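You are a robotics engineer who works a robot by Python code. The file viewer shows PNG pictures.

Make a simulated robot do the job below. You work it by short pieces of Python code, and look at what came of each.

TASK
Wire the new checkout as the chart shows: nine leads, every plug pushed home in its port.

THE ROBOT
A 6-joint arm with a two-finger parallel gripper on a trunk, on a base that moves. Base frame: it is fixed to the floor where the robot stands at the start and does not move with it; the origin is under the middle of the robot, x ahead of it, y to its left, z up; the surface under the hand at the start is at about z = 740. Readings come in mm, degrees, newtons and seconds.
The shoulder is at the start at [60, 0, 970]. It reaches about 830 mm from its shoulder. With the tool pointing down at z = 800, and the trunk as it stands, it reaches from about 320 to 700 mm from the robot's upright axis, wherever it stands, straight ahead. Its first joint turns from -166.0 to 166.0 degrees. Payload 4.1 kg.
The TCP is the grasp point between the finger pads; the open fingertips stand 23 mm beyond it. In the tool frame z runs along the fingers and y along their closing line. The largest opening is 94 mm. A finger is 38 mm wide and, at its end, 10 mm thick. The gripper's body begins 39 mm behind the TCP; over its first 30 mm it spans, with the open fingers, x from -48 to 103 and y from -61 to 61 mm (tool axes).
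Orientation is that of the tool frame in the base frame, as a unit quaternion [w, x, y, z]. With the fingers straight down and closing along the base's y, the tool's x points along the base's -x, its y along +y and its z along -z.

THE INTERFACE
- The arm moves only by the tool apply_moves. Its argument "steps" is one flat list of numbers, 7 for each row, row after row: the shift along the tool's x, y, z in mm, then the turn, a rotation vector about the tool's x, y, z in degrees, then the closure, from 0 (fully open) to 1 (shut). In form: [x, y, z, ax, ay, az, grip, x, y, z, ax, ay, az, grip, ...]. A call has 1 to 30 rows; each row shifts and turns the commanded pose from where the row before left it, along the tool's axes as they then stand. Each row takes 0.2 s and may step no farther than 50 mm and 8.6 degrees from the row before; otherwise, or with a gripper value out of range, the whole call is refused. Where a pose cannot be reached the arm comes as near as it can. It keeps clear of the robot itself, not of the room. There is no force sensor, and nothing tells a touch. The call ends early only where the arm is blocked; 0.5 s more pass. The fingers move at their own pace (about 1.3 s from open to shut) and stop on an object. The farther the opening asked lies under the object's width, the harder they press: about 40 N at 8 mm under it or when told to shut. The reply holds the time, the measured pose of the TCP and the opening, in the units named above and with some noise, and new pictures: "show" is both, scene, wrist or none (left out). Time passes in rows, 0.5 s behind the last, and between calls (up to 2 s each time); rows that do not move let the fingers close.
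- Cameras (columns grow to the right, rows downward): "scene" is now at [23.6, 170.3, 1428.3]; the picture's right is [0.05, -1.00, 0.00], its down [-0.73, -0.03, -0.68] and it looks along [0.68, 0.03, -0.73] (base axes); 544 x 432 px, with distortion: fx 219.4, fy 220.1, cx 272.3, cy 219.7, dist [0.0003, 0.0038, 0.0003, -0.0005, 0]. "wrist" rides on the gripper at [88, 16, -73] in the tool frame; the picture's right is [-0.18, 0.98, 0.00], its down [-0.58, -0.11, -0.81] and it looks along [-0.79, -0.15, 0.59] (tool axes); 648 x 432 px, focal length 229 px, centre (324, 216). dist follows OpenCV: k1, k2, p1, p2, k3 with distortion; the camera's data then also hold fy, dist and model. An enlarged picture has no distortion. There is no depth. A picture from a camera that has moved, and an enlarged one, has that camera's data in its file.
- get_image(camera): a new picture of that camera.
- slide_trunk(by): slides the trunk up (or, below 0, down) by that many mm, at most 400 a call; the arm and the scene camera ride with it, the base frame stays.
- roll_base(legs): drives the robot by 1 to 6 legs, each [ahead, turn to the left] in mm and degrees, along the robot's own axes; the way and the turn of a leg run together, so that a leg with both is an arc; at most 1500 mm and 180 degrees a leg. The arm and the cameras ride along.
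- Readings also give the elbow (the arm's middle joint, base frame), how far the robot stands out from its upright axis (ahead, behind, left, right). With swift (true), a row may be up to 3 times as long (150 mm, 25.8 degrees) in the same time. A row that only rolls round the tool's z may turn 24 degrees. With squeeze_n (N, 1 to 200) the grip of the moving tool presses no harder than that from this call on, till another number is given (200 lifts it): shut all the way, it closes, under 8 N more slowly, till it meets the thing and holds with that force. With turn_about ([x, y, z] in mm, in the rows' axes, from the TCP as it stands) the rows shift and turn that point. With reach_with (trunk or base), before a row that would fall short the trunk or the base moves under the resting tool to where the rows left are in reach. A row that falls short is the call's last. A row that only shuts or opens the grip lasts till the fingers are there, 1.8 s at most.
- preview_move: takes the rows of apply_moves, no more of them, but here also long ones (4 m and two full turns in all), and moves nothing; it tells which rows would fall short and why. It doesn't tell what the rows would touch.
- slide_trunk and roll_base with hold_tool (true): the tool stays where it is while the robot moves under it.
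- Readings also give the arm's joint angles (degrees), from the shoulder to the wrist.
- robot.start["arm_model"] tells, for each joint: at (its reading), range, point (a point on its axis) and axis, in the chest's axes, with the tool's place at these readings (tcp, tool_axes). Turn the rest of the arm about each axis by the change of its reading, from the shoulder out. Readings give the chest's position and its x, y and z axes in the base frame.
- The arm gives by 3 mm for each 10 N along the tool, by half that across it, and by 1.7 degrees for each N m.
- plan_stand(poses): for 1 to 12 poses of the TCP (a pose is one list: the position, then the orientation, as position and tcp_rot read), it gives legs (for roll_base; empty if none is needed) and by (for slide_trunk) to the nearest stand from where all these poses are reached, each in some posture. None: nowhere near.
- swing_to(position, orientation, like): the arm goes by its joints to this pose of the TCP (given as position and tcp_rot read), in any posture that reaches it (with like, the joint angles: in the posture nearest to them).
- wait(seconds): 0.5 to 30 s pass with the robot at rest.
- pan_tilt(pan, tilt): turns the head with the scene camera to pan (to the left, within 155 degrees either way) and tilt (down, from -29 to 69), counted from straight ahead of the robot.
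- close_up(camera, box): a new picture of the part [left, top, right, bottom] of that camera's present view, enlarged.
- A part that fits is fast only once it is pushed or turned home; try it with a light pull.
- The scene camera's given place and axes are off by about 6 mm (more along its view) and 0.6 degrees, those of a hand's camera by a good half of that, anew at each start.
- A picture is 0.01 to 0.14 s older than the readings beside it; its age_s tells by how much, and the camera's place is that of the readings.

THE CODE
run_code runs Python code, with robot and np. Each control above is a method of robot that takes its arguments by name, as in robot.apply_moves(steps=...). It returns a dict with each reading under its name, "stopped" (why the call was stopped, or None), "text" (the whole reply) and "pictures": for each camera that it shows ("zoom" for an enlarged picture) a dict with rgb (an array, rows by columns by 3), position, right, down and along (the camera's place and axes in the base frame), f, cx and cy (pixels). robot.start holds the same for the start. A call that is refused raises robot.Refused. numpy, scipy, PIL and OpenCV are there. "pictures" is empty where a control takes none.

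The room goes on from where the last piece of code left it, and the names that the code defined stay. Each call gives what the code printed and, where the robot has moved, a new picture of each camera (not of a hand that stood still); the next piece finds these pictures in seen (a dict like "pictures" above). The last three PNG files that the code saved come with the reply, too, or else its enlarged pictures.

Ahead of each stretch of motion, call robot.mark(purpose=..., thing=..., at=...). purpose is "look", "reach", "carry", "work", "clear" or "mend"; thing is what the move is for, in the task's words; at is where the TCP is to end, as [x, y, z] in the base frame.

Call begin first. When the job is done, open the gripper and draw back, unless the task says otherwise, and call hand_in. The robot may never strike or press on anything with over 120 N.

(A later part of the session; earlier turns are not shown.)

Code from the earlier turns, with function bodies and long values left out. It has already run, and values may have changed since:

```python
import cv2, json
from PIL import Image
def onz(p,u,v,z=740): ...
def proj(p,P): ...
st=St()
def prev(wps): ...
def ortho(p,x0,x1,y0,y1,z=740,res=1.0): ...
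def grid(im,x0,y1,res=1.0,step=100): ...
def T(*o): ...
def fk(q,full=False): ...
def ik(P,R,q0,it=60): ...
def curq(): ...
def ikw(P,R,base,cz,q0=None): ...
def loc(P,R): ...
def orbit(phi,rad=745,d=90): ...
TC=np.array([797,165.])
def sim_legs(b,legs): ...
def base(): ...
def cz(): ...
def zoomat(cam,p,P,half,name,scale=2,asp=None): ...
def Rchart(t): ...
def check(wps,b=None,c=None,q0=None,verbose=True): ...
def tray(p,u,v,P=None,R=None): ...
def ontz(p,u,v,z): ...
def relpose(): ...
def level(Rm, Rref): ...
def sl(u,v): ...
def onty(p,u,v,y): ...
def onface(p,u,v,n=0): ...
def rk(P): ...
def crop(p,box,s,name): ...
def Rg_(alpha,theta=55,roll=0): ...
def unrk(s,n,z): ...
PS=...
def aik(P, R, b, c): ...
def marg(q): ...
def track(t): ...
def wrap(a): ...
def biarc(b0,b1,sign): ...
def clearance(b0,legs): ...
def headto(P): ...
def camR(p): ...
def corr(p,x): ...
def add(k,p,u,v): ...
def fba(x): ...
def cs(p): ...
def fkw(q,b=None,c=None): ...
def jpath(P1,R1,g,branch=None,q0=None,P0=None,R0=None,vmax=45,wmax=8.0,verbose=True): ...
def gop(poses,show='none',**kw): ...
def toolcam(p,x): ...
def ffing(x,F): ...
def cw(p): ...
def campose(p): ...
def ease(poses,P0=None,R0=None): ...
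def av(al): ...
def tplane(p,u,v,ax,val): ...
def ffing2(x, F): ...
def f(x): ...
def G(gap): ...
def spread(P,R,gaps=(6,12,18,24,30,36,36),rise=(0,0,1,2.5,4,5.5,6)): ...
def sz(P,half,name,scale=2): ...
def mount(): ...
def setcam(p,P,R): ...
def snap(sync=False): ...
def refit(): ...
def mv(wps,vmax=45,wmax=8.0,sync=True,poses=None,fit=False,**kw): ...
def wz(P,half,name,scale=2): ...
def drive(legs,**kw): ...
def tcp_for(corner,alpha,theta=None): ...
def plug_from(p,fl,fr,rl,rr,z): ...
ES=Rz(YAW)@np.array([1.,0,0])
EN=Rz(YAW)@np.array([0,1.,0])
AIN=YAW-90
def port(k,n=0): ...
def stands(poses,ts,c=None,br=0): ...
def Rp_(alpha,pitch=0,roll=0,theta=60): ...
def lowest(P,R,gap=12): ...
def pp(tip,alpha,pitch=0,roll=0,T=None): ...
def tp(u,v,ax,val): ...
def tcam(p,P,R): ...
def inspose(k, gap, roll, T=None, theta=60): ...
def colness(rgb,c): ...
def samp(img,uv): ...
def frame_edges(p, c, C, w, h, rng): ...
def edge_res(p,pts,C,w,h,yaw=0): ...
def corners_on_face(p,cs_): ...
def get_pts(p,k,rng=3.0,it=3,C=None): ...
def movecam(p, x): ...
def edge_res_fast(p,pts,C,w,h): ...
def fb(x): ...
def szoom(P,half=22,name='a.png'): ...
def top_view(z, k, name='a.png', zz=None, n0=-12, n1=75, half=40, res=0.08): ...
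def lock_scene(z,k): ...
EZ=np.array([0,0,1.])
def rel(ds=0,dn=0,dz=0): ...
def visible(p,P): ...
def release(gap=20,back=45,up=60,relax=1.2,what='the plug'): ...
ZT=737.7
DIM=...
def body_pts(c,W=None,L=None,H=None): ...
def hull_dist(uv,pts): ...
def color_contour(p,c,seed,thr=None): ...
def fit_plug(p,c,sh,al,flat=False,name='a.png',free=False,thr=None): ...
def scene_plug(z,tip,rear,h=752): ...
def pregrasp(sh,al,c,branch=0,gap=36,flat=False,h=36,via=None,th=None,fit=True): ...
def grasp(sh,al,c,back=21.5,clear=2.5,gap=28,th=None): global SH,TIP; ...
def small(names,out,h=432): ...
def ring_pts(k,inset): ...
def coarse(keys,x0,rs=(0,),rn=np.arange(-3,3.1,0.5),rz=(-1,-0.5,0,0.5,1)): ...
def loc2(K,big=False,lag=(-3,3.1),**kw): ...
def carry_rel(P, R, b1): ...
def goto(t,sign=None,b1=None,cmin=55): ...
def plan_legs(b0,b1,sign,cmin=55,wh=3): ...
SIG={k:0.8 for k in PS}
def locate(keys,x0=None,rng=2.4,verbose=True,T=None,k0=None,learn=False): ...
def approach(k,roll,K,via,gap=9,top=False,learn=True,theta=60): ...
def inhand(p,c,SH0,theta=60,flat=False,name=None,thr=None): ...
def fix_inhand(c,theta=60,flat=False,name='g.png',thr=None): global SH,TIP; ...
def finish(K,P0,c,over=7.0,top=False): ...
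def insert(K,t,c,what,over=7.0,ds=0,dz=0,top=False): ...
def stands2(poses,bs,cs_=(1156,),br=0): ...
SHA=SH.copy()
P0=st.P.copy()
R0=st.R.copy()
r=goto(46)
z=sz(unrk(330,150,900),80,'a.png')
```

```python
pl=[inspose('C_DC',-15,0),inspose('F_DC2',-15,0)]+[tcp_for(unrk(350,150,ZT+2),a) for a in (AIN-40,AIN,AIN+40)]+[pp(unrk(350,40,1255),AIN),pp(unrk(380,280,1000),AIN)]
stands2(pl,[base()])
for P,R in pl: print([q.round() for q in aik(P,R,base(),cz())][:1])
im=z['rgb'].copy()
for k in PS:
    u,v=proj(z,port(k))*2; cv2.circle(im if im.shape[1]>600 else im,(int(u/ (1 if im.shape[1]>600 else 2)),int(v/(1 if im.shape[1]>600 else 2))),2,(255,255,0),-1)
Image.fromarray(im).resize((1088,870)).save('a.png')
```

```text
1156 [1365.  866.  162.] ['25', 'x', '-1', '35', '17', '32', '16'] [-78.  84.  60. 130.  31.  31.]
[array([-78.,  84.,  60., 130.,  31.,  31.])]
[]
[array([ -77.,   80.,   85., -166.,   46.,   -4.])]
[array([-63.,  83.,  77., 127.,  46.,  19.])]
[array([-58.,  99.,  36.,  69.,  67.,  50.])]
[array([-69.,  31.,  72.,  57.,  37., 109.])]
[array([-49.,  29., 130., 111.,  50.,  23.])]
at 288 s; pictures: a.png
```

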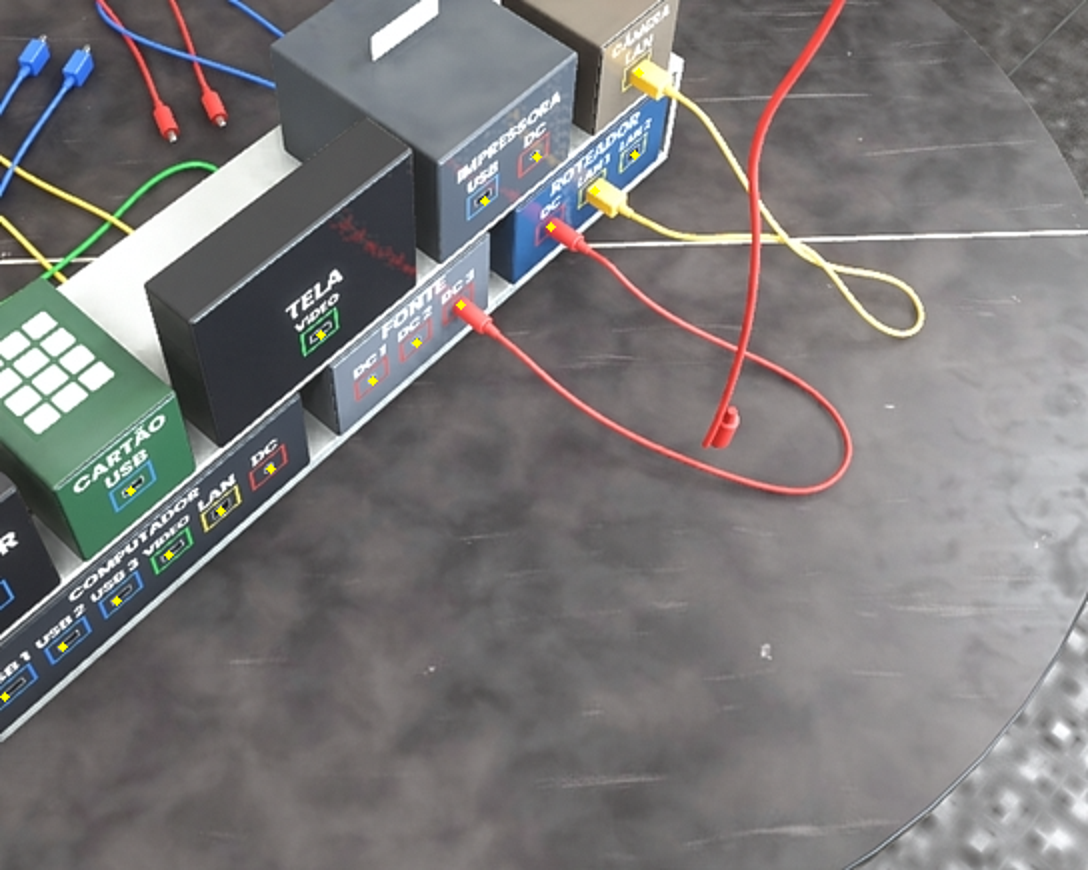

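```python
stands2(pl,[sim_legs(base(),[l]) for l in ([60,0],[90,0],[120,0],[90,5],[120,5])])
```

```text
1156 [1308.  885.  162.] ['18', '12', '7', '26', '26', '26', '9'] [-84.  83.  63. 142.  30.  23.]
1156 [1279.  894.  162.] ['15', '19', '11', '20', '28', '23', '6'] [-87.  82.  64. 148.  29.  20.]
1156 [1251.  903.  162.] ['10', '20', '10', '15', '30', '20', '4'] [-91.  82.  64. 154.  29.  16.]
1156 [1278.  890.  167.] ['14', '23', '11', '20', '29', '22', '5'] [-82.  81.  67. 150.  31.  18.]
1156 [1249.  898.  167.] ['8', '22', '15', '15', '31', '19', '2'] [-86.  81.  68. 155.  31.  14.]
at 288 s; pictures: none, as the robot has not moved
```

```python
r=drive([[80,3]])
Pa,Ra=pp(unrk(352,45,1400),AIN); Pb,Rb_=pp(unrk(352,45,1240),AIN)
d=np.linalg.norm(Pa-st.P); print(d)
wl=[(Pa,Ra,1.0,d/7.01),(Pb,Rb_,1.0,25)]
w,e,j=check(wl)
assert w>2 and e<1
mv(wl)
z=sz(unrk(350,150,800),60,'a.png')
```

```text
t 291.5 base [1284.9, 886.9, 164.6] pos [822.9, 457.5, 1428.3] None []
refit n=1 [ 0.04 -0.53 -0.55 -0.05  0.07 -0.02]
191.61872292331333
margin 22 err 0.0 maxjump 6 minJ5 27 [-74.43  24.23  84.89  61.1   27.19 107.22]
t 295.5 P [ 965.03  328.6  1260.72] err [ 1.15 -0.75  0.56] [-0.04 -0.07  0.12] gap 11.5 J [-74.2  24.9  83.7  60.5  27.9 107.9]
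at 296 s; pictures: scene, wrist, a.png
```

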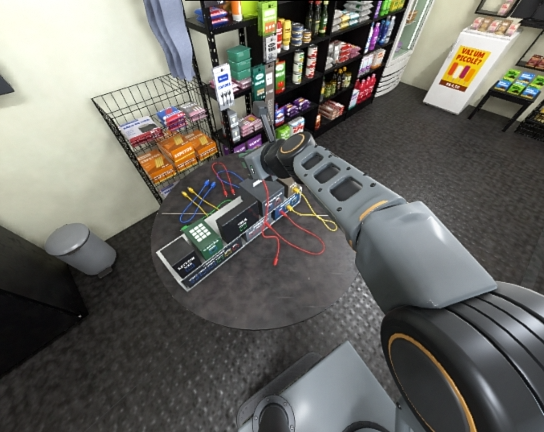

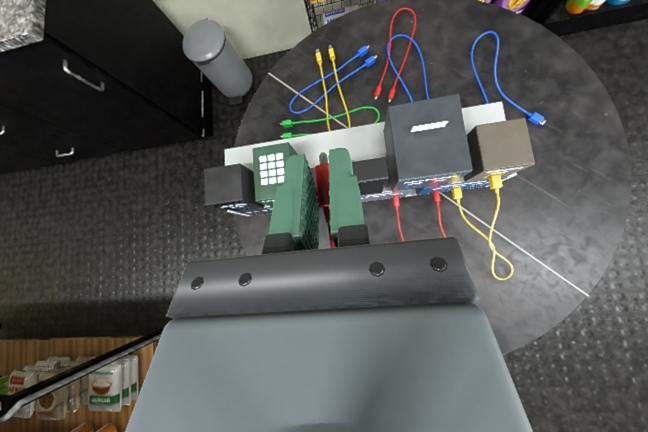

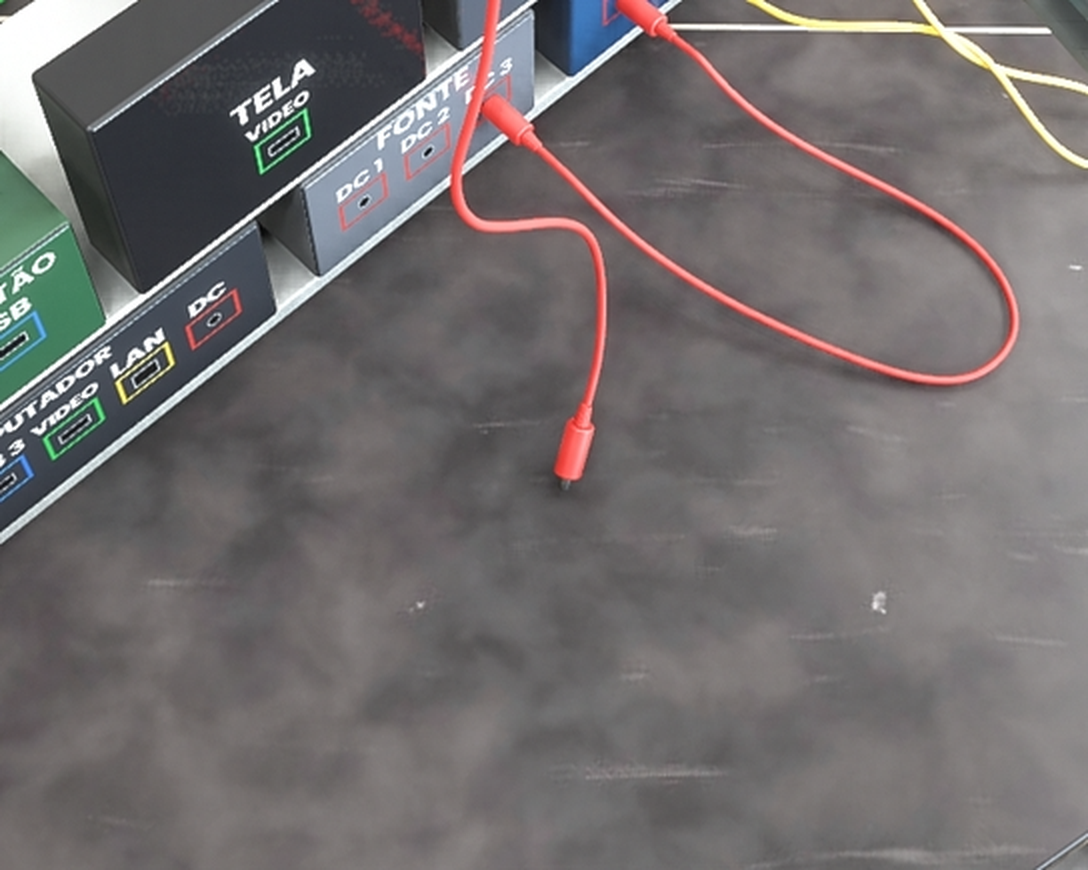

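```python
z=sz(unrk(350,150,800),60,'a.png')
print(rk(onz(z,567/2,488/2,ZT+2)))
for h in (745,755,765,772): print(h,rk(onz(z,579/2,422/2,h)))
print(rk(z['position']), rk(np.r_[TC,0]))
```

```text
[340.01 156.8  739.7 ]
745 [314.05 138.42 745.  ]
755 [317.57 141.79 755.  ]
765 [321.08 145.17 765.  ]
772 [323.55 147.53 772.  ]
[ 617.69  429.76 1608.28] [194.12 -90.26   0.  ]
at 296 s; pictures: a.png
```

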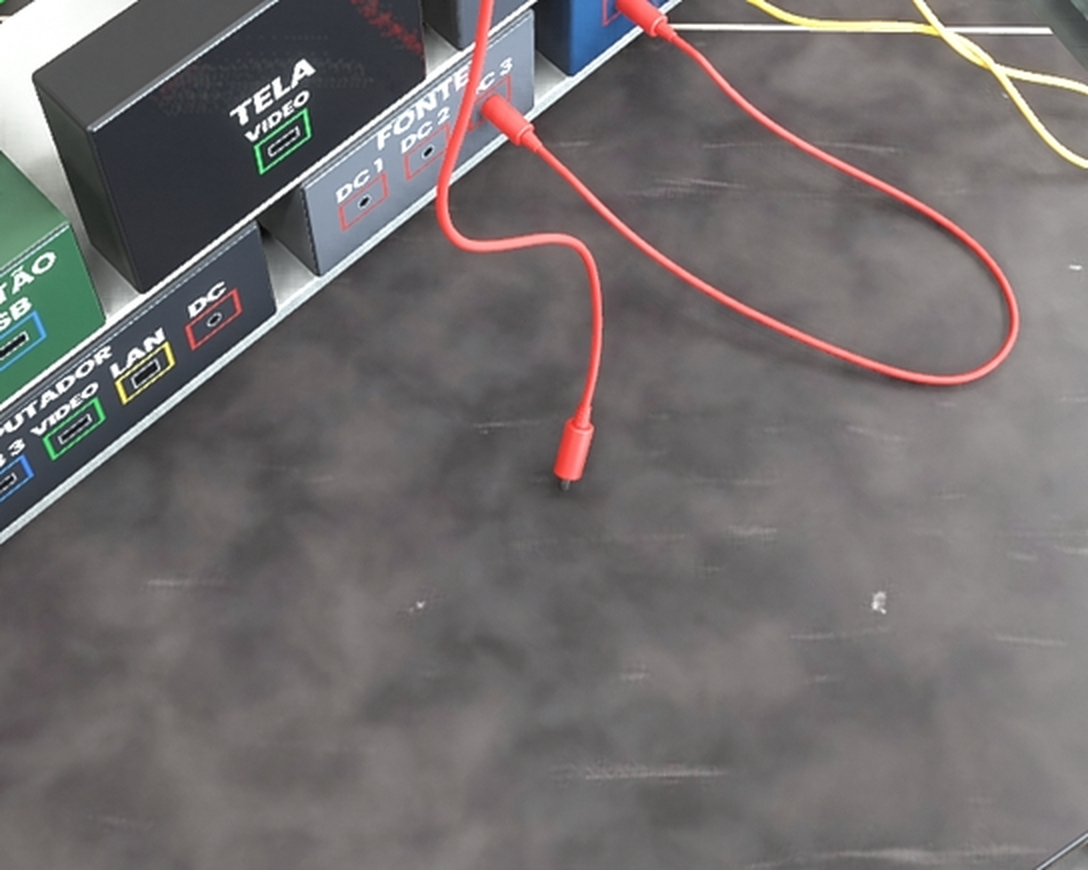

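```python
wl=[(*pp(unrk(358,235,1212),AIN),1.0,30),(*pp(unrk(385,255,1070),AIN),1.0,32)]
w,e,j=check(wl)
assert w>2 and e<1
mv(wl)
z=sz(unrk(350,200,790),60,'a.png')
```

```text
margin 9 err 0.0 maxjump 10 minJ5 27 [-61.23  11.82 138.49 119.7   40.57  29.79]
t 299.3 P [1010.61  536.23 1090.72] err [0.84 0.83 0.34] [ 0.   -0.06  0.09] gap 11.5 J [-60.8  12.  138.  118.6  40.7  30.6]
at 299 s; pictures: scene, wrist, a.png
```

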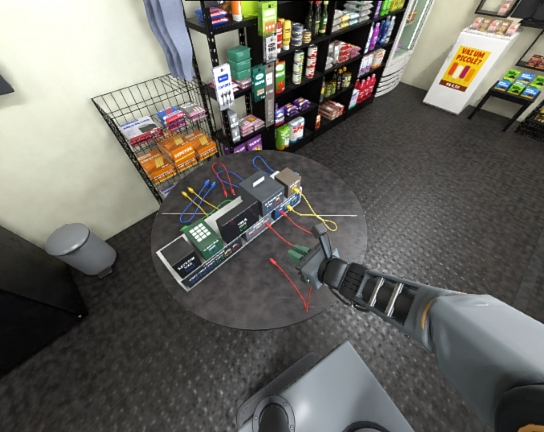

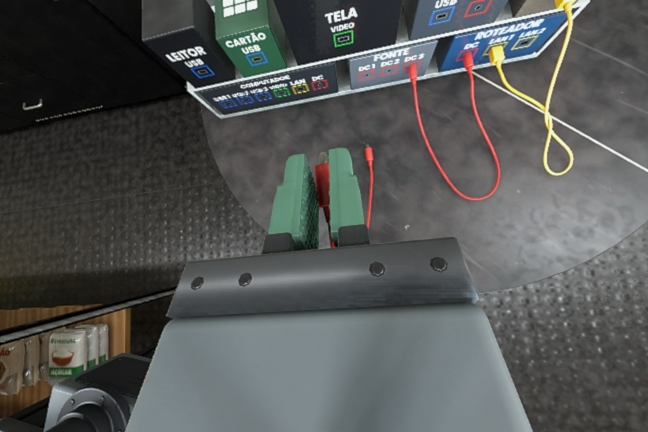

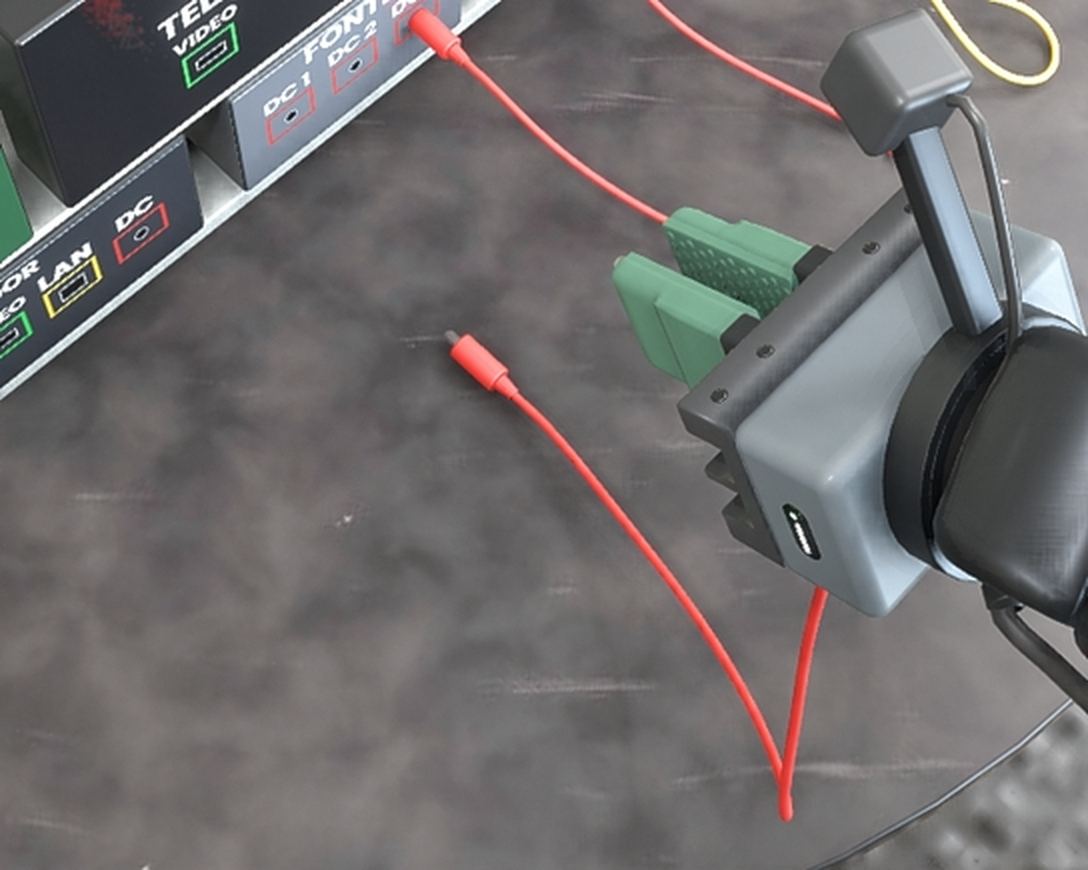

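```python
M=Rg_(0,60)
SHn=SHA-M.T@np.array([-2.07,0,2.49])
x=inhand(wz(st.P+st.R@SHn,54,'g.png',1),'R',SHn,name='g.png')
SH=SHn+M.T@np.array([-1.55,0,1.1]); TIP=SH+M.T@np.array([9.5,0,0])
st.x=np.array([0,1.5,0,0,0,-0.5])
via=[(*pp(unrk(425,180,930),AIN),1.0,36),(*pp(unrk(420,80,835),AIN),1.0,32)]
K=['C_DC','C_LAN','F_DC1','C_VID','TELA']
t=approach('C_DC',0,K,via)
```

```text
in hand: ahead -1.81 up 2.12 yaw 1.05 n 203
margin 10 err 0.0 maxjump 9 minJ5 35 [-82.71  78.16  74.67 150.24  35.09  15.17]
t 303.6 P [1025.6   289.4   812.71] err [ 2.77 -0.46  1.39] [ 0.02 -0.09  0.16] gap 11.5 J [-82.7  78.1  74.3 149.5  34.7  15.9]
frames [('C_DC', 84, [0.1, -0.1]), ('C_LAN', 84, [-2.7, -0.1]), ('F_DC1', 84, [-0.0, 0.0]), ('C_VID', 38, [0.0, -0.0])] rms 0.08 x [ 1.22  0.07  2.89 -0.47 -0.29  0.21] TIP [2.06 7.98 3.52]
at 304 s; pictures: scene, wrist, a.png
```

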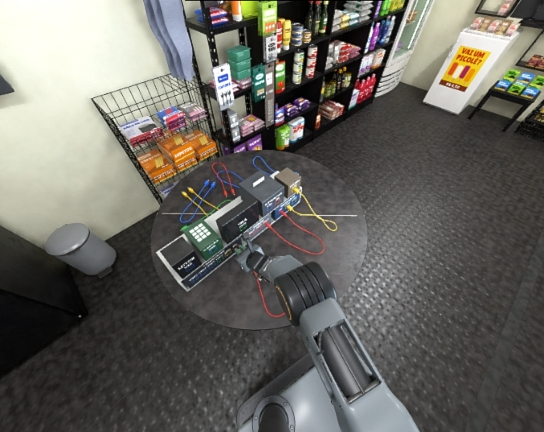

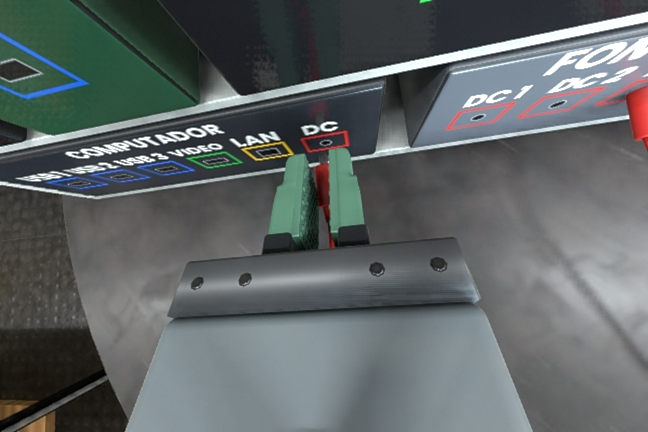

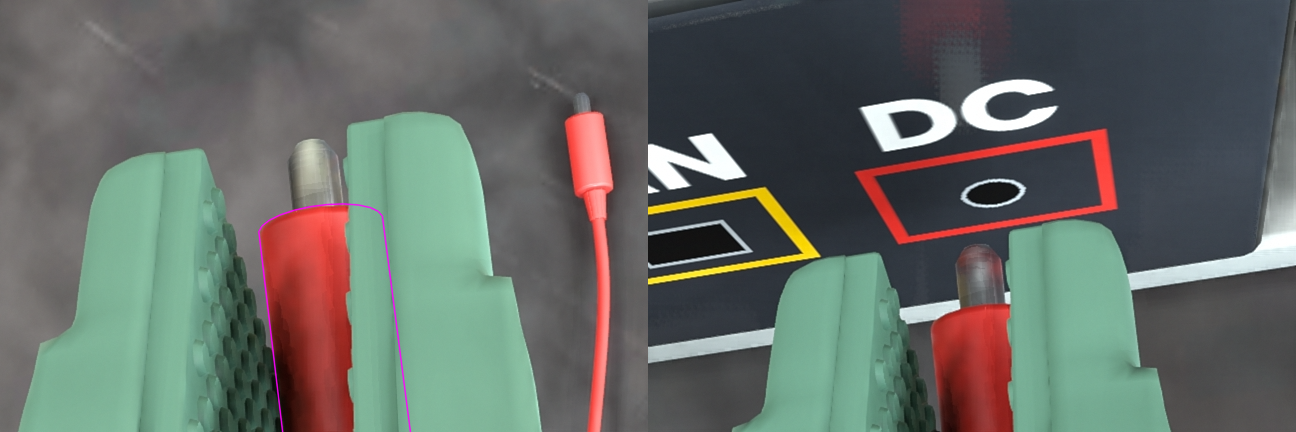

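```python
for i,k in enumerate(['C_VID','C_USB3','C_USB2','C_USB1']): PS[k]=PS['C_LAN']+39.75*(i+1); SIG[k]=1.5
PS['CARTAO']=506.; PS['LEITOR']=606.
t=locate(['C_DC','C_LAN','F_DC1','C_VID','C_USB3','F_DC2'],learn=True)
K=['C_DC','C_LAN','F_DC1','C_VID']
ok=insert(K,t,'R','red plug in COMPUTADOR DC'); print(ok)
```

```text
frames [('C_DC', 84, [0.0, -0.0]), ('C_LAN', 84, [0.0, 0.0]), ('F_DC1', 84, [-0.0, -0.0]), ('C_VID', 84, [-0.1, -0.0]), ('C_USB3', 84, [-0.3, -0.0]), ('F_DC2', 84, [-0.0, 0.0])] rms 0.07 x [ 1.26  0.07  2.93 -0.47 -0.28  0.2 ] TIP [2.06 8.   3.56]
t 304.8 P [1022.74  276.05  809.15] err [3.02 1.4  1.9 ] [ 0.13 -0.14  0.2 ] gap 11.5 J [-82.8  80.2  69.8 147.6  32.5  18.3]
frames [('C_LAN', 76), ('F_DC1', 84), ('C_VID', 84)] rms 0.08 x [ 0.63  3.59  3.   -0.41 -0.32  0.33] TIP [-0.41 -1.8   0.02]
t 305.8 P [1022.15  266.27  809.15] err [3.41 5.14 0.98] [ 0.04 -0.17  0.16] gap 11.5 J [-83.1  81.2  67.5 146.8  31.3  19.5]
frames [('C_LAN', 69), ('F_DC1', 84), ('C_VID', 84)] rms 0.10 x [ 0.76  6.15  2.86 -0.34 -0.34  0.26] TIP [-0.3  -8.9  -0.19]
t 306.7 P [1022.65  274.65  809.15] err [ 3.15 -3.36  0.64] [-0.42 -0.04  0.06] gap 11.5 J [-83.   80.9  68.3 148.1  32.3  18.2]
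frames [('C_LAN', 69), ('F_DC1', 84), ('C_VID', 84)] rms 0.10 x [ 1.15 -1.05  2.49 -0.82 -0.23  0.16] TIP [-0.29 -8.9  -0.11]
depth pressed -8.90, pulled -8.90
True
at 307 s; pictures: scene, wrist, a.png
```

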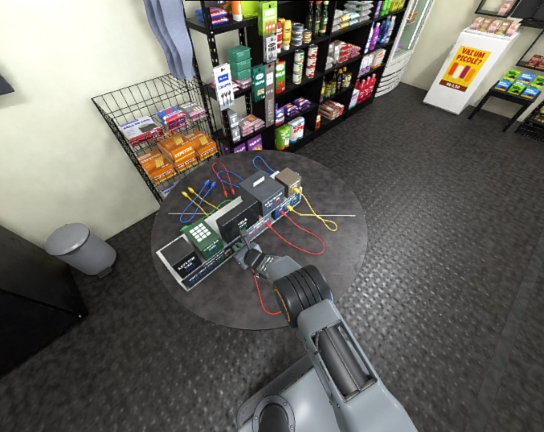

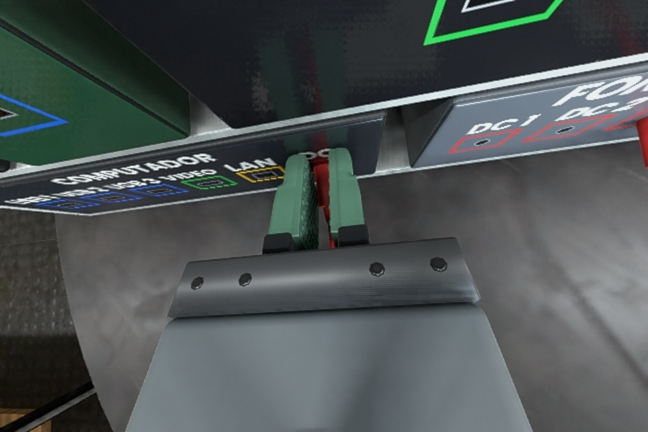

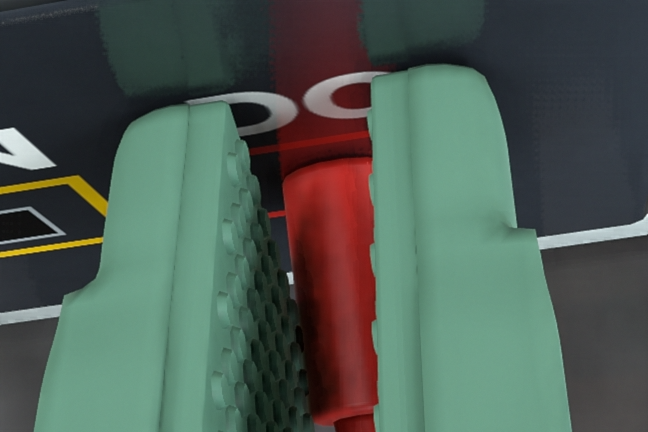

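```python
w=wz(port('C_DC',0)+[0,0,5],54,'w.png',1)
im=w['rgb'].astype(float); u,v=proj(w,port('C_DC',0)+[0,0,6.5]); print(u,v)
c=im[int(v-70):int(v+50),int(u-80):int(u+80)]
c=(np.clip(c/140,0,1)**0.7*255).astype(np.uint8)
c=cv2.resize(c,None,fx=6,fy=6,interpolation=cv2.INTER_CUBIC)
# overlay of the shoulder circle if flush, through the camera as located
cam=movecam(w,st.x)
for n_,col in ((0,(0,255,0)),(1,(0,255,255))):
    a=np.radians(np.arange(20,161,10)); X=port('C_DC',n_)+6.55*(np.cos(a)[:,None]*ES+np.sin(a)[:,None]*EZ)
    for uu,vv in proj(cam,X): cv2.circle(c,(int((uu-int(u-80))*6),int((vv-int(v-70))*6)),2,col,-1)
Image.fromarray(c).save('a.png')
import os; os.remove('w.png')
x=inhand(wz(st.P+st.R@SHn,54,'g.png',1),'R',SHn,name='g.png')
```

```text
323.4170779828235 212.5750502676068
in hand: ahead 2.18 up 2.14 yaw -0.03 n 118
at 307 s; pictures: a.png, g.png
```

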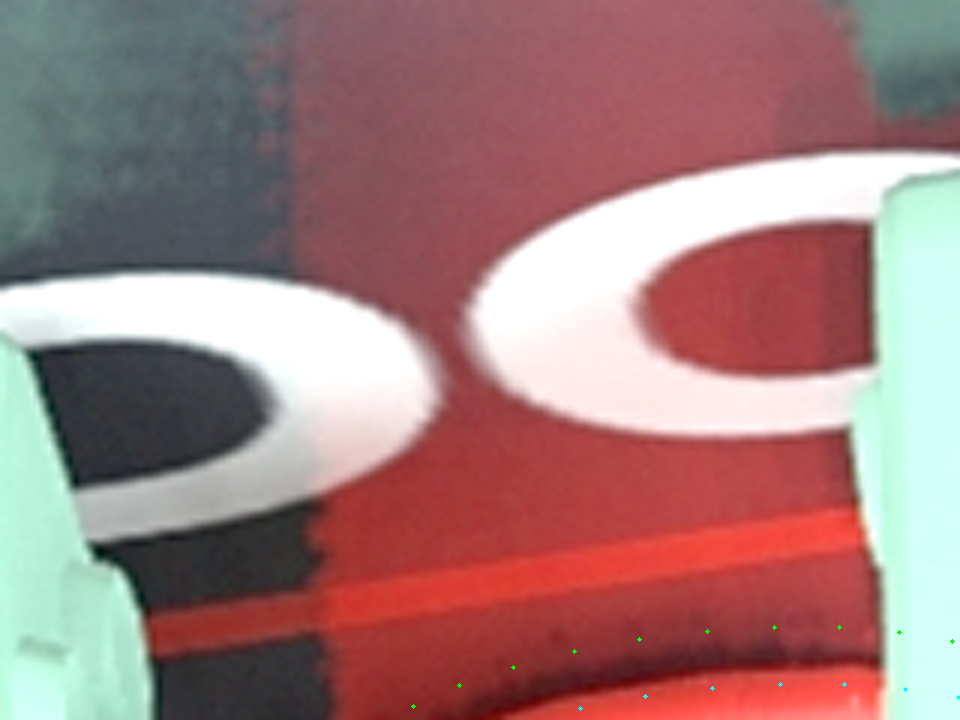

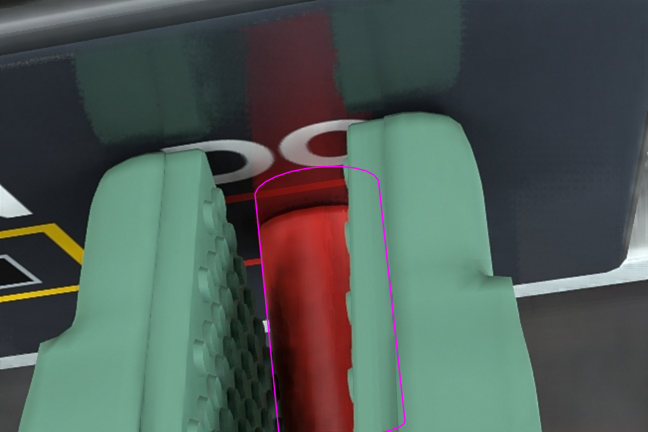

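```python
P0=st.P0
mv([(P0-(8.3+10.5)*EN,None,1.0,4),(P0-(8.3+10.5)*EN,None,1.0,4)],sync=False)
t2=loc2(K[1:],lag=(0,14),k0='C_DC')
mv([(P0+(t2[1]+3.5)*EN,None,1.0,5)],sync=False)
t3=loc2(K[1:],lag=(-15,0),k0='C_DC')
def gapview(k,name='a.png',r=6.55):
    w=wz(port(k,0)+[0,0,5],54,name,1); cam=movecam(w,st.x)
    u,v=proj(cam,port(k,0)+[0,0,r]); u0,v0=int(u-80),int(v-40)
    c=w['rgb'].astype(float)[v0:v0+100,u0:u0+160]
    c=cv2.resize((np.clip(c/200,0,1)**0.7*255).astype(np.uint8),None,fx=5,fy=5,interpolation=cv2.INTER_CUBIC)
    for n_,col in ((0,(0,255,0)),(1,(0,255,255))):
        a=np.radians(np.arange(20,161,10)); X=port(k,n_)+r*(np.cos(a)[:,None]*ES+np.sin(a)[:,None]*EZ)
        for uu,vv in proj(cam,X): cv2.circle(c,(int((uu-u0)*5),int((vv-v0)*5)),2,col,-1)
    Image.fromarray(c).save(name)
gapview('C_DC')
```

```text
t 307.7 P [1021.94  262.78  809.15] err [3.38 8.39 0.61] [ 0.11 -0.17  0.33] gap 11.5 J [-83.1  81.3  67.3 146.7  31.2  19.6]
frames [('C_LAN', 69), ('F_DC1', 84), ('C_VID', 84)] rms 0.10 x [ 0.85  9.72  2.82 -0.38 -0.33  0.26] TIP [-0.25 -8.92 -0.19]
t 308.7 P [1022.74  276.13  809.15] err [ 1.93 -3.67  1.12] [-0.44  0.03  0.  ] gap 11.5 J [-83.1  80.7  68.7 148.4  32.4  17.9]
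frames [('C_LAN', 69), ('F_DC1', 84), ('C_VID', 84)] rms 0.12 x [ 1.44 -2.42  2.51 -0.78 -0.21  0.04] TIP [-0.16 -8.72 -0.13]
at 309 s; pictures: scene, wrist, a.png
```

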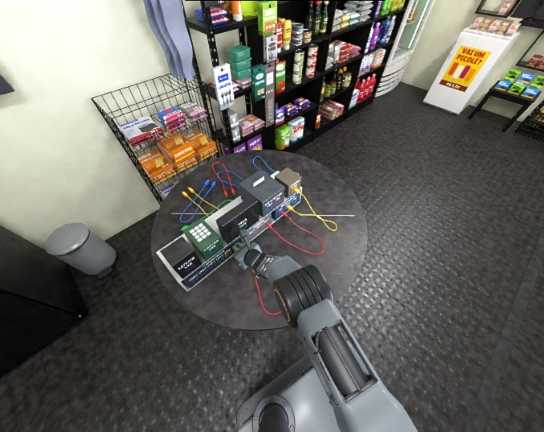

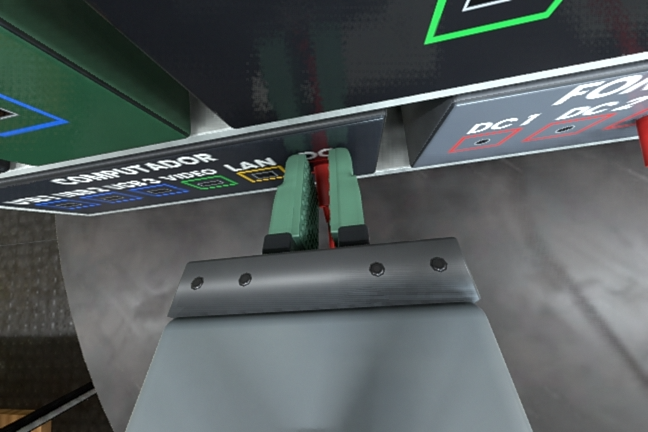

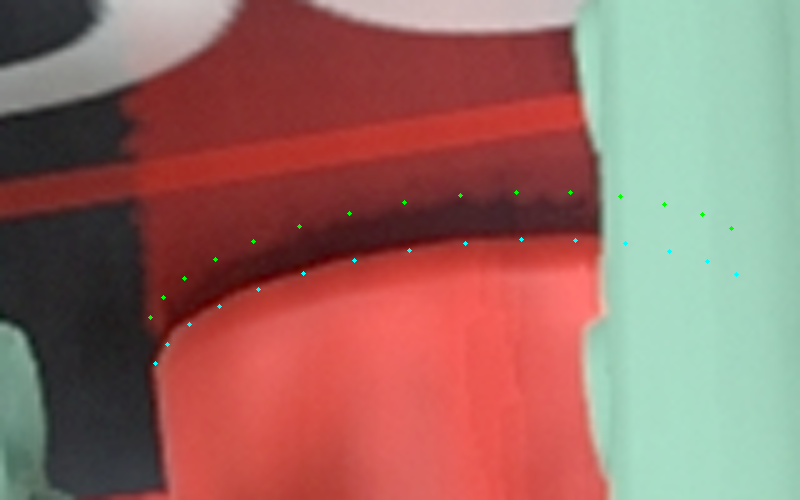

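```python
mv([(rel(0,-3.0,0),None,1.0,5)],sync=False)
t4=loc2(K[1:],lag=(0,5),k0='C_DC')
gapview('C_DC')
```

```text
t 309.2 P [1022.56  273.14  809.15] err [ 2.12 -0.74  0.88] [-0.39 -0.08  0.28] gap 11.5 J [-83.   81.   68.2 147.5  32.2  18.6]
frames [('C_LAN', 69), ('F_DC1', 84), ('C_VID', 84)] rms 0.09 x [ 1.24  1.13  2.44 -0.83 -0.24  0.19] TIP [-0.13 -8.26 -0.13]
at 309 s; pictures: scene, wrist, a.png
```

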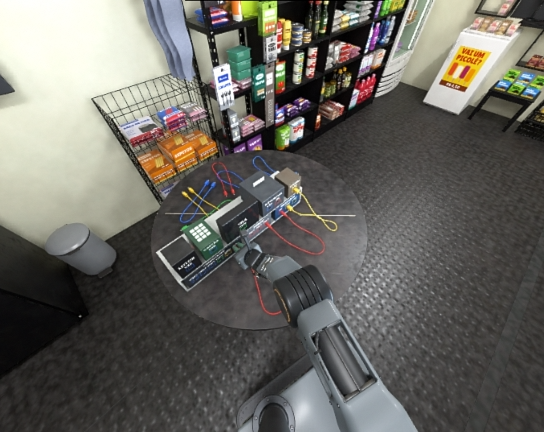

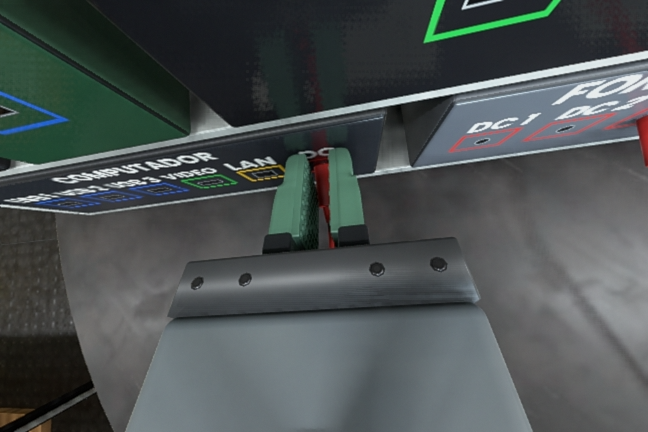

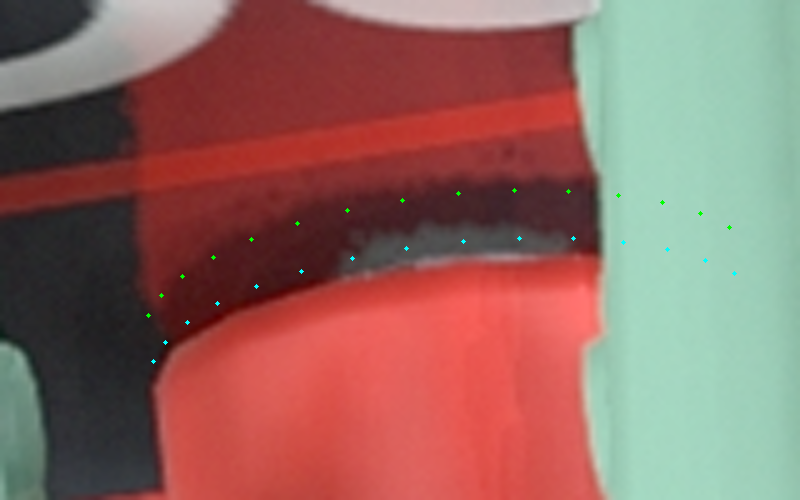

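```python
mv([(P0-(8.9+7)*EN,None,1.0,4),(P0-(8.9+7)*EN,None,1.0,4)],sync=False)
t2=loc2(K[1:],lag=(0,10),k0='C_DC')
mv([(P0+(t2[1]+1.2)*EN,None,1.0,5)],sync=False)
t3=loc2(K[1:],lag=(-12,0),k0='C_DC')
gapview('C_DC')
z=sz(unrk(340,160,745),40,'b.png')
```

```text
t 309.9 P [1022.11  265.67  809.15] err [3.04 5.46 0.51] [ 0.04 -0.2   0.16] gap 11.5 J [-83.1  81.2  67.4 146.9  31.3  19.4]
frames [('C_LAN', 69), ('F_DC1', 84), ('C_VID', 84)] rms 0.10 x [ 0.83  7.05  2.7  -0.4  -0.35  0.3 ] TIP [-0.17 -8.73 -0.27]
t 310.6 P [1022.62  274.03  809.15] err [ 3.23 -2.69  0.04] [-0.2   0.01  0.12] gap 11.5 J [-83.1  80.9  68.3 147.8  32.   18.4]
frames [('C_LAN', 69), ('F_DC1', 84), ('C_VID', 84)] rms 0.11 x [ 1.21 -0.91  2.56 -0.63 -0.25  0.18] TIP [-0.17 -8.9  -0.23]
at 311 s; pictures: scene, wrist, a.png, b.png
```

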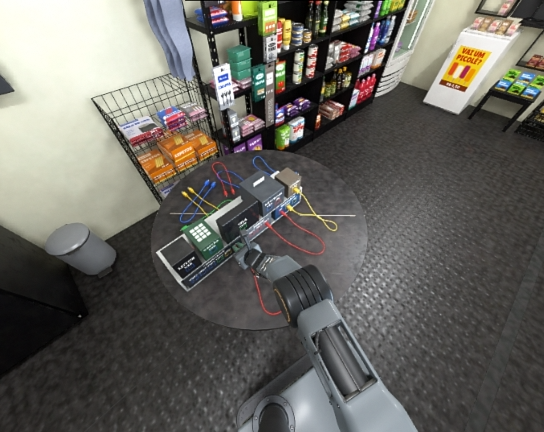

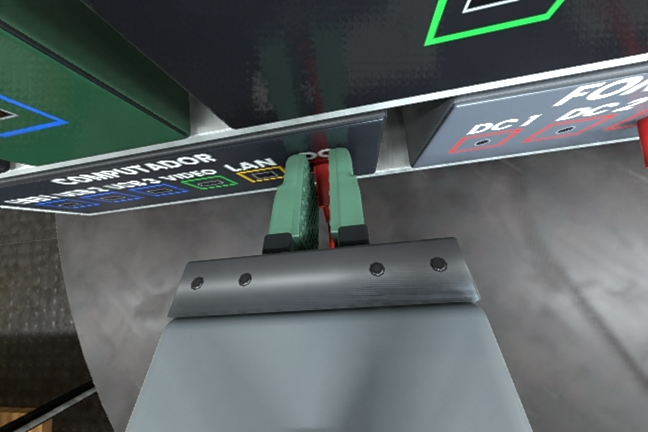

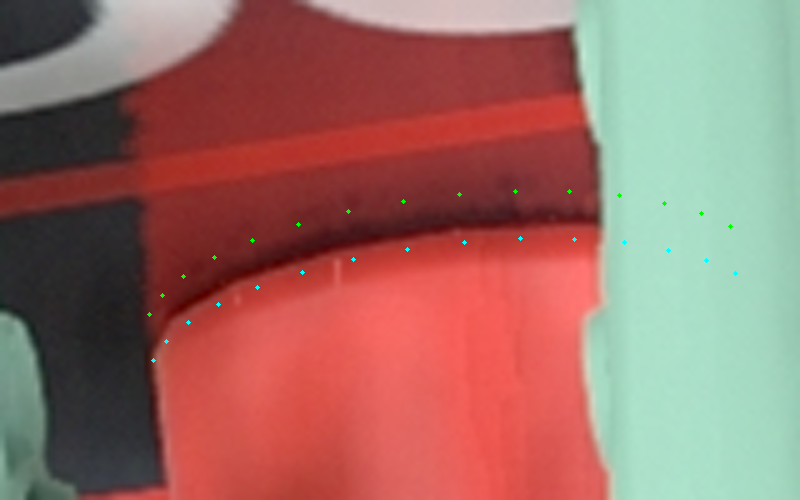

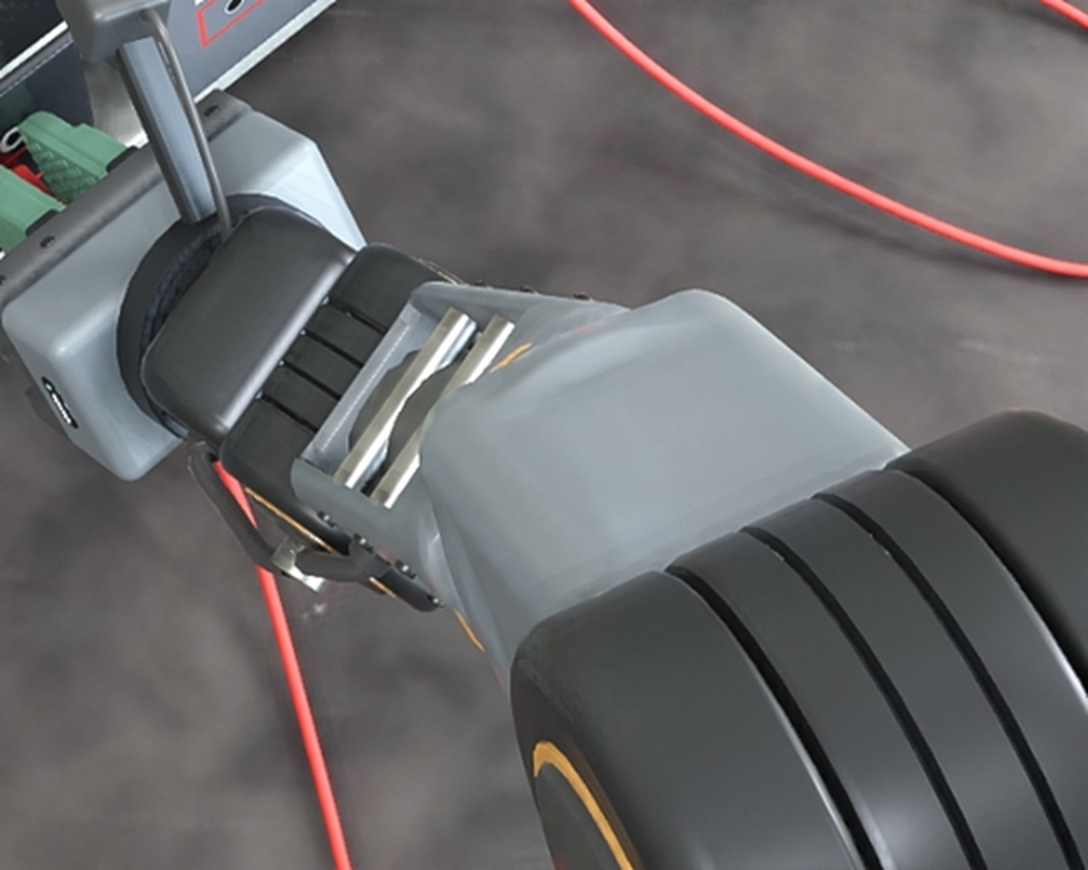

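```python
release(gap=20,back=40,up=35,relax=1.8,what='red plug in COMPUTADOR DC')
sh=unrk(343,158,744); al=AIN-6
robot.mark(purpose='reach', thing='other plug of the red lead, for FONTE DC2', at=list(tcp_for(np.r_[sh[:2],ZT+2]-20*av(al),al)[0]))
P,R=tcp_for(np.r_[sh[:2],ZT+50]-22*av(al),al)
wl=[(P+[0,0,35],R,G(34)),(P,R,G(34))]
w,e,j=check(wl); assert w>1 and e<1
mv(wl,vmax=35,fit=True)
st.wf=wz(np.r_[sh[:2],750]-6*av(al),90,'a.png',1)
```

```text
t 313.2 P [1025.63  324.1   874.15] err [2.96 0.03 2.24] [-0.19 -0.02  0.13] gap 20.5 J [-81.   64.6  91.3 149.7  38.2  13.8]
margin 13 err 0.0 maxjump 6 minJ5 43 [-68.59  69.59 101.29 149.66  51.99   5.3 ]
t 315.1 P [965.87 435.83 815.65] err [ 0.99 -1.67  0.73] [-0.15 -0.03  0.29] gap 34.4 J [-68.4  69.6 100.7 148.9  51.6   5.9]
refit n=6 [ 1.74 -0.68  0.81 -0.08 -0.1   0.16]
at 315 s; pictures: scene, wrist, a.png
```

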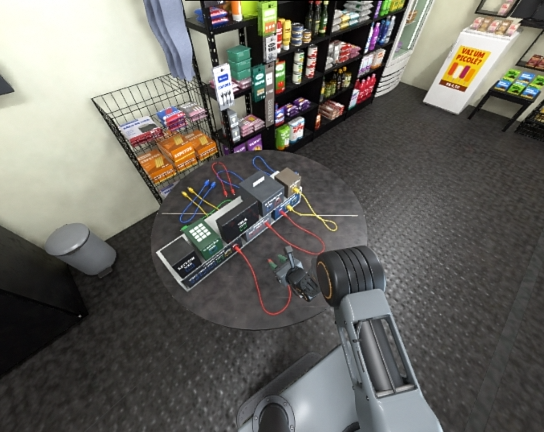

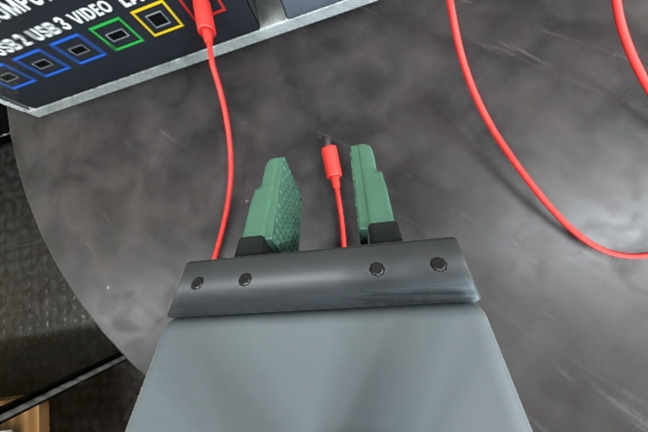

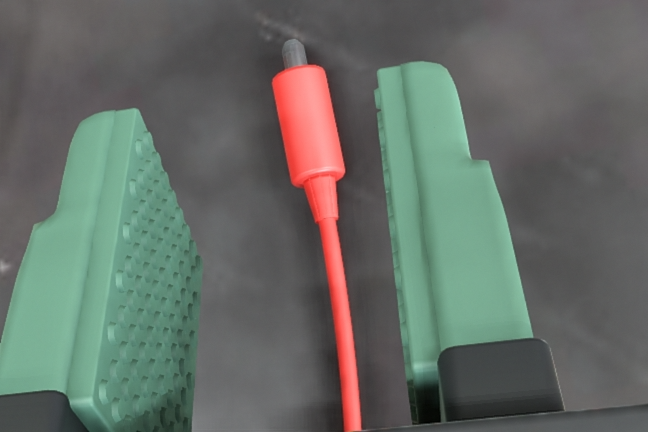

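```python
a=onz(st.wf,298,68,744.2); b=onz(st.wf,317,178,744.2); al=np.degrees(np.arctan2(*(a-b)[[1,0]])); print(rk(a),al)
w=wz(a-8*av(al),54,'a.png',1)
sh,al=fit_plug(w,'R',a,al)
print(rk(sh), st.x)
```

```text
[342.44 125.72 744.2 ] -95.84789420620477
plug shoulder [958.54 373.93] alpha -94.4 dW 0.26 dL 0.10 inliers 460
[342.8  128.01 744.25] [ 1.21 -0.91  2.56 -0.63 -0.25  0.18]
at 315 s; pictures: a.png
```

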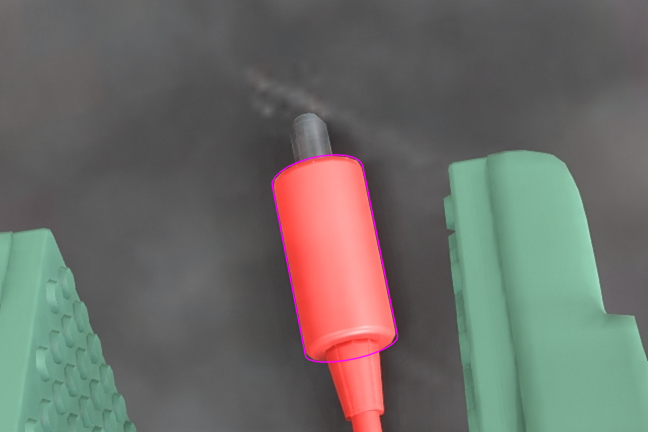

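```python
grasp(sh,al,'R',back=20.3,clear=1.3)
SHn=SH.copy()
x=inhand(wz(st.P+st.R@SHn,54,'g.png',1),'R',SHn,name='g.png')
```

```text
t 316.6 P [960.89 404.56 766.95] err [0.96 0.54 0.89] [-0.29  0.06 -0.3 ] gap 27.7 J [-68.8  80.1  85.8 142.2  48.6   9.9]
t 317.6 P [960.89 404.56 766.95] err [ 1.53 -0.15  1.07] [-0.15  0.37 -0.26] gap 11.2 J [-68.9  80.   85.9 142.5  48.3   9.6]
TIP [ 0.45  0.   46.18]
in hand: ahead 1.83 up 0.46 yaw 0.46 n 252
at 318 s; pictures: scene, wrist, g.png
```

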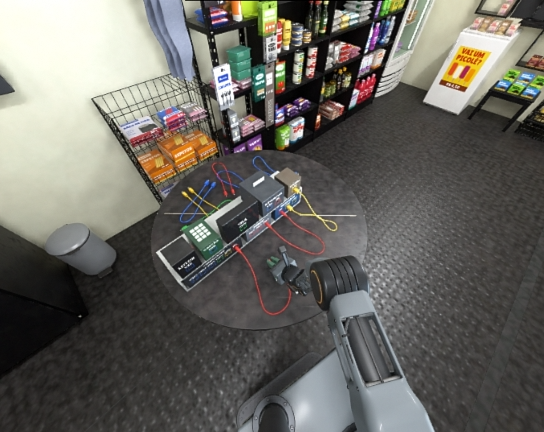

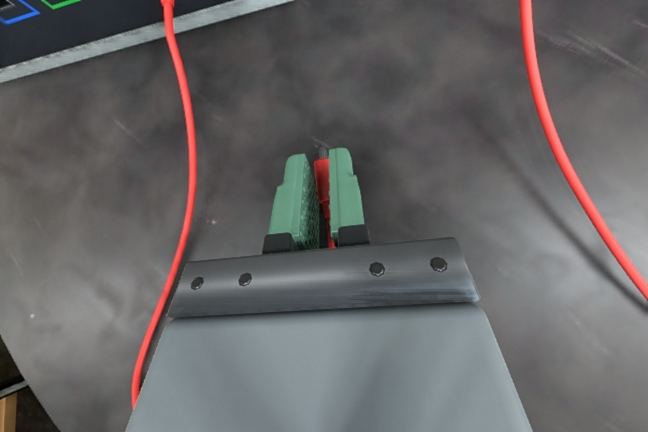

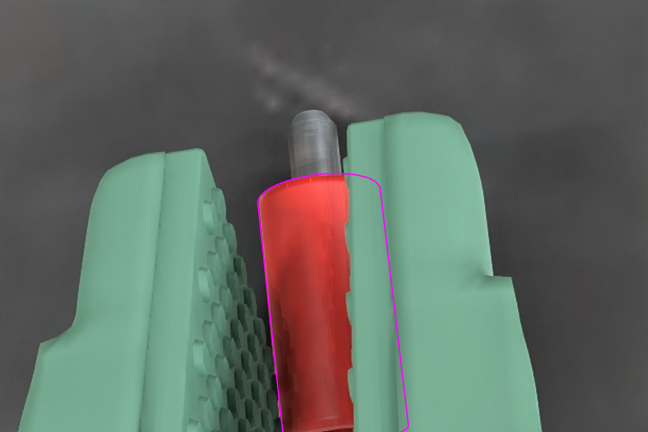

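```python
def sethand(SHn,x,c,bias=-1.0,w=1.0):
    global SH,TIP
    M=Rg_(0,60); du=(x[1]+bias)*w-x[1]
    SH=SHn+M.T@np.array([x[0]-0.365*du,0,x[1]+du]); TIP=SH+M.T@np.array([DIM[c]['tl'],0,0]); print('TIP',TIP)
sethand(SHn,x,'R')
robot.mark(purpose='carry', thing='red plug to FONTE DC2', at=list(inspose('F_DC2',9,0)[0]))
st.x=np.array([-0.3,0.8,1.9,-0.4,-0.2,0.])
via=[(st.P+[0,0,22],None,1.0,22),(*pp(unrk(305,85,805),AIN),1.0,30)]
K=['F_DC2','F_DC1','C_DC','I_USB','F_DC3','R_DC']
t=approach('F_DC2',0,K,via)
```

```text
TIP [ 1.08  0.   48.36]
margin 22 err 0.0 maxjump 10 minJ5 32 [-69.42  86.14  54.78 118.36  31.95  39.84]
t 319.8 P [892.44 301.18 813.74] err [ 0.5   0.98 -1.39] [ 0.14  0.26 -0.32] gap 11.2 J [-69.3  86.6  53.8 117.9  31.4  40.4]
frames [('F_DC2', 84, [-0.0, -0.0]), ('F_DC1', 84, [0.0, -0.0]), ('C_DC', 69, [0.1, 0.0]), ('F_DC3', 72, [-0.0, 0.0]), ('R_DC', 70, [-0.1, -0.0])] rms 0.13 x [ 0.46  2.04  0.3  -0.3   0.06 -0.28] TIP [ 0.03 10.22  0.61]
at 320 s; pictures: scene, wrist, a.png
```

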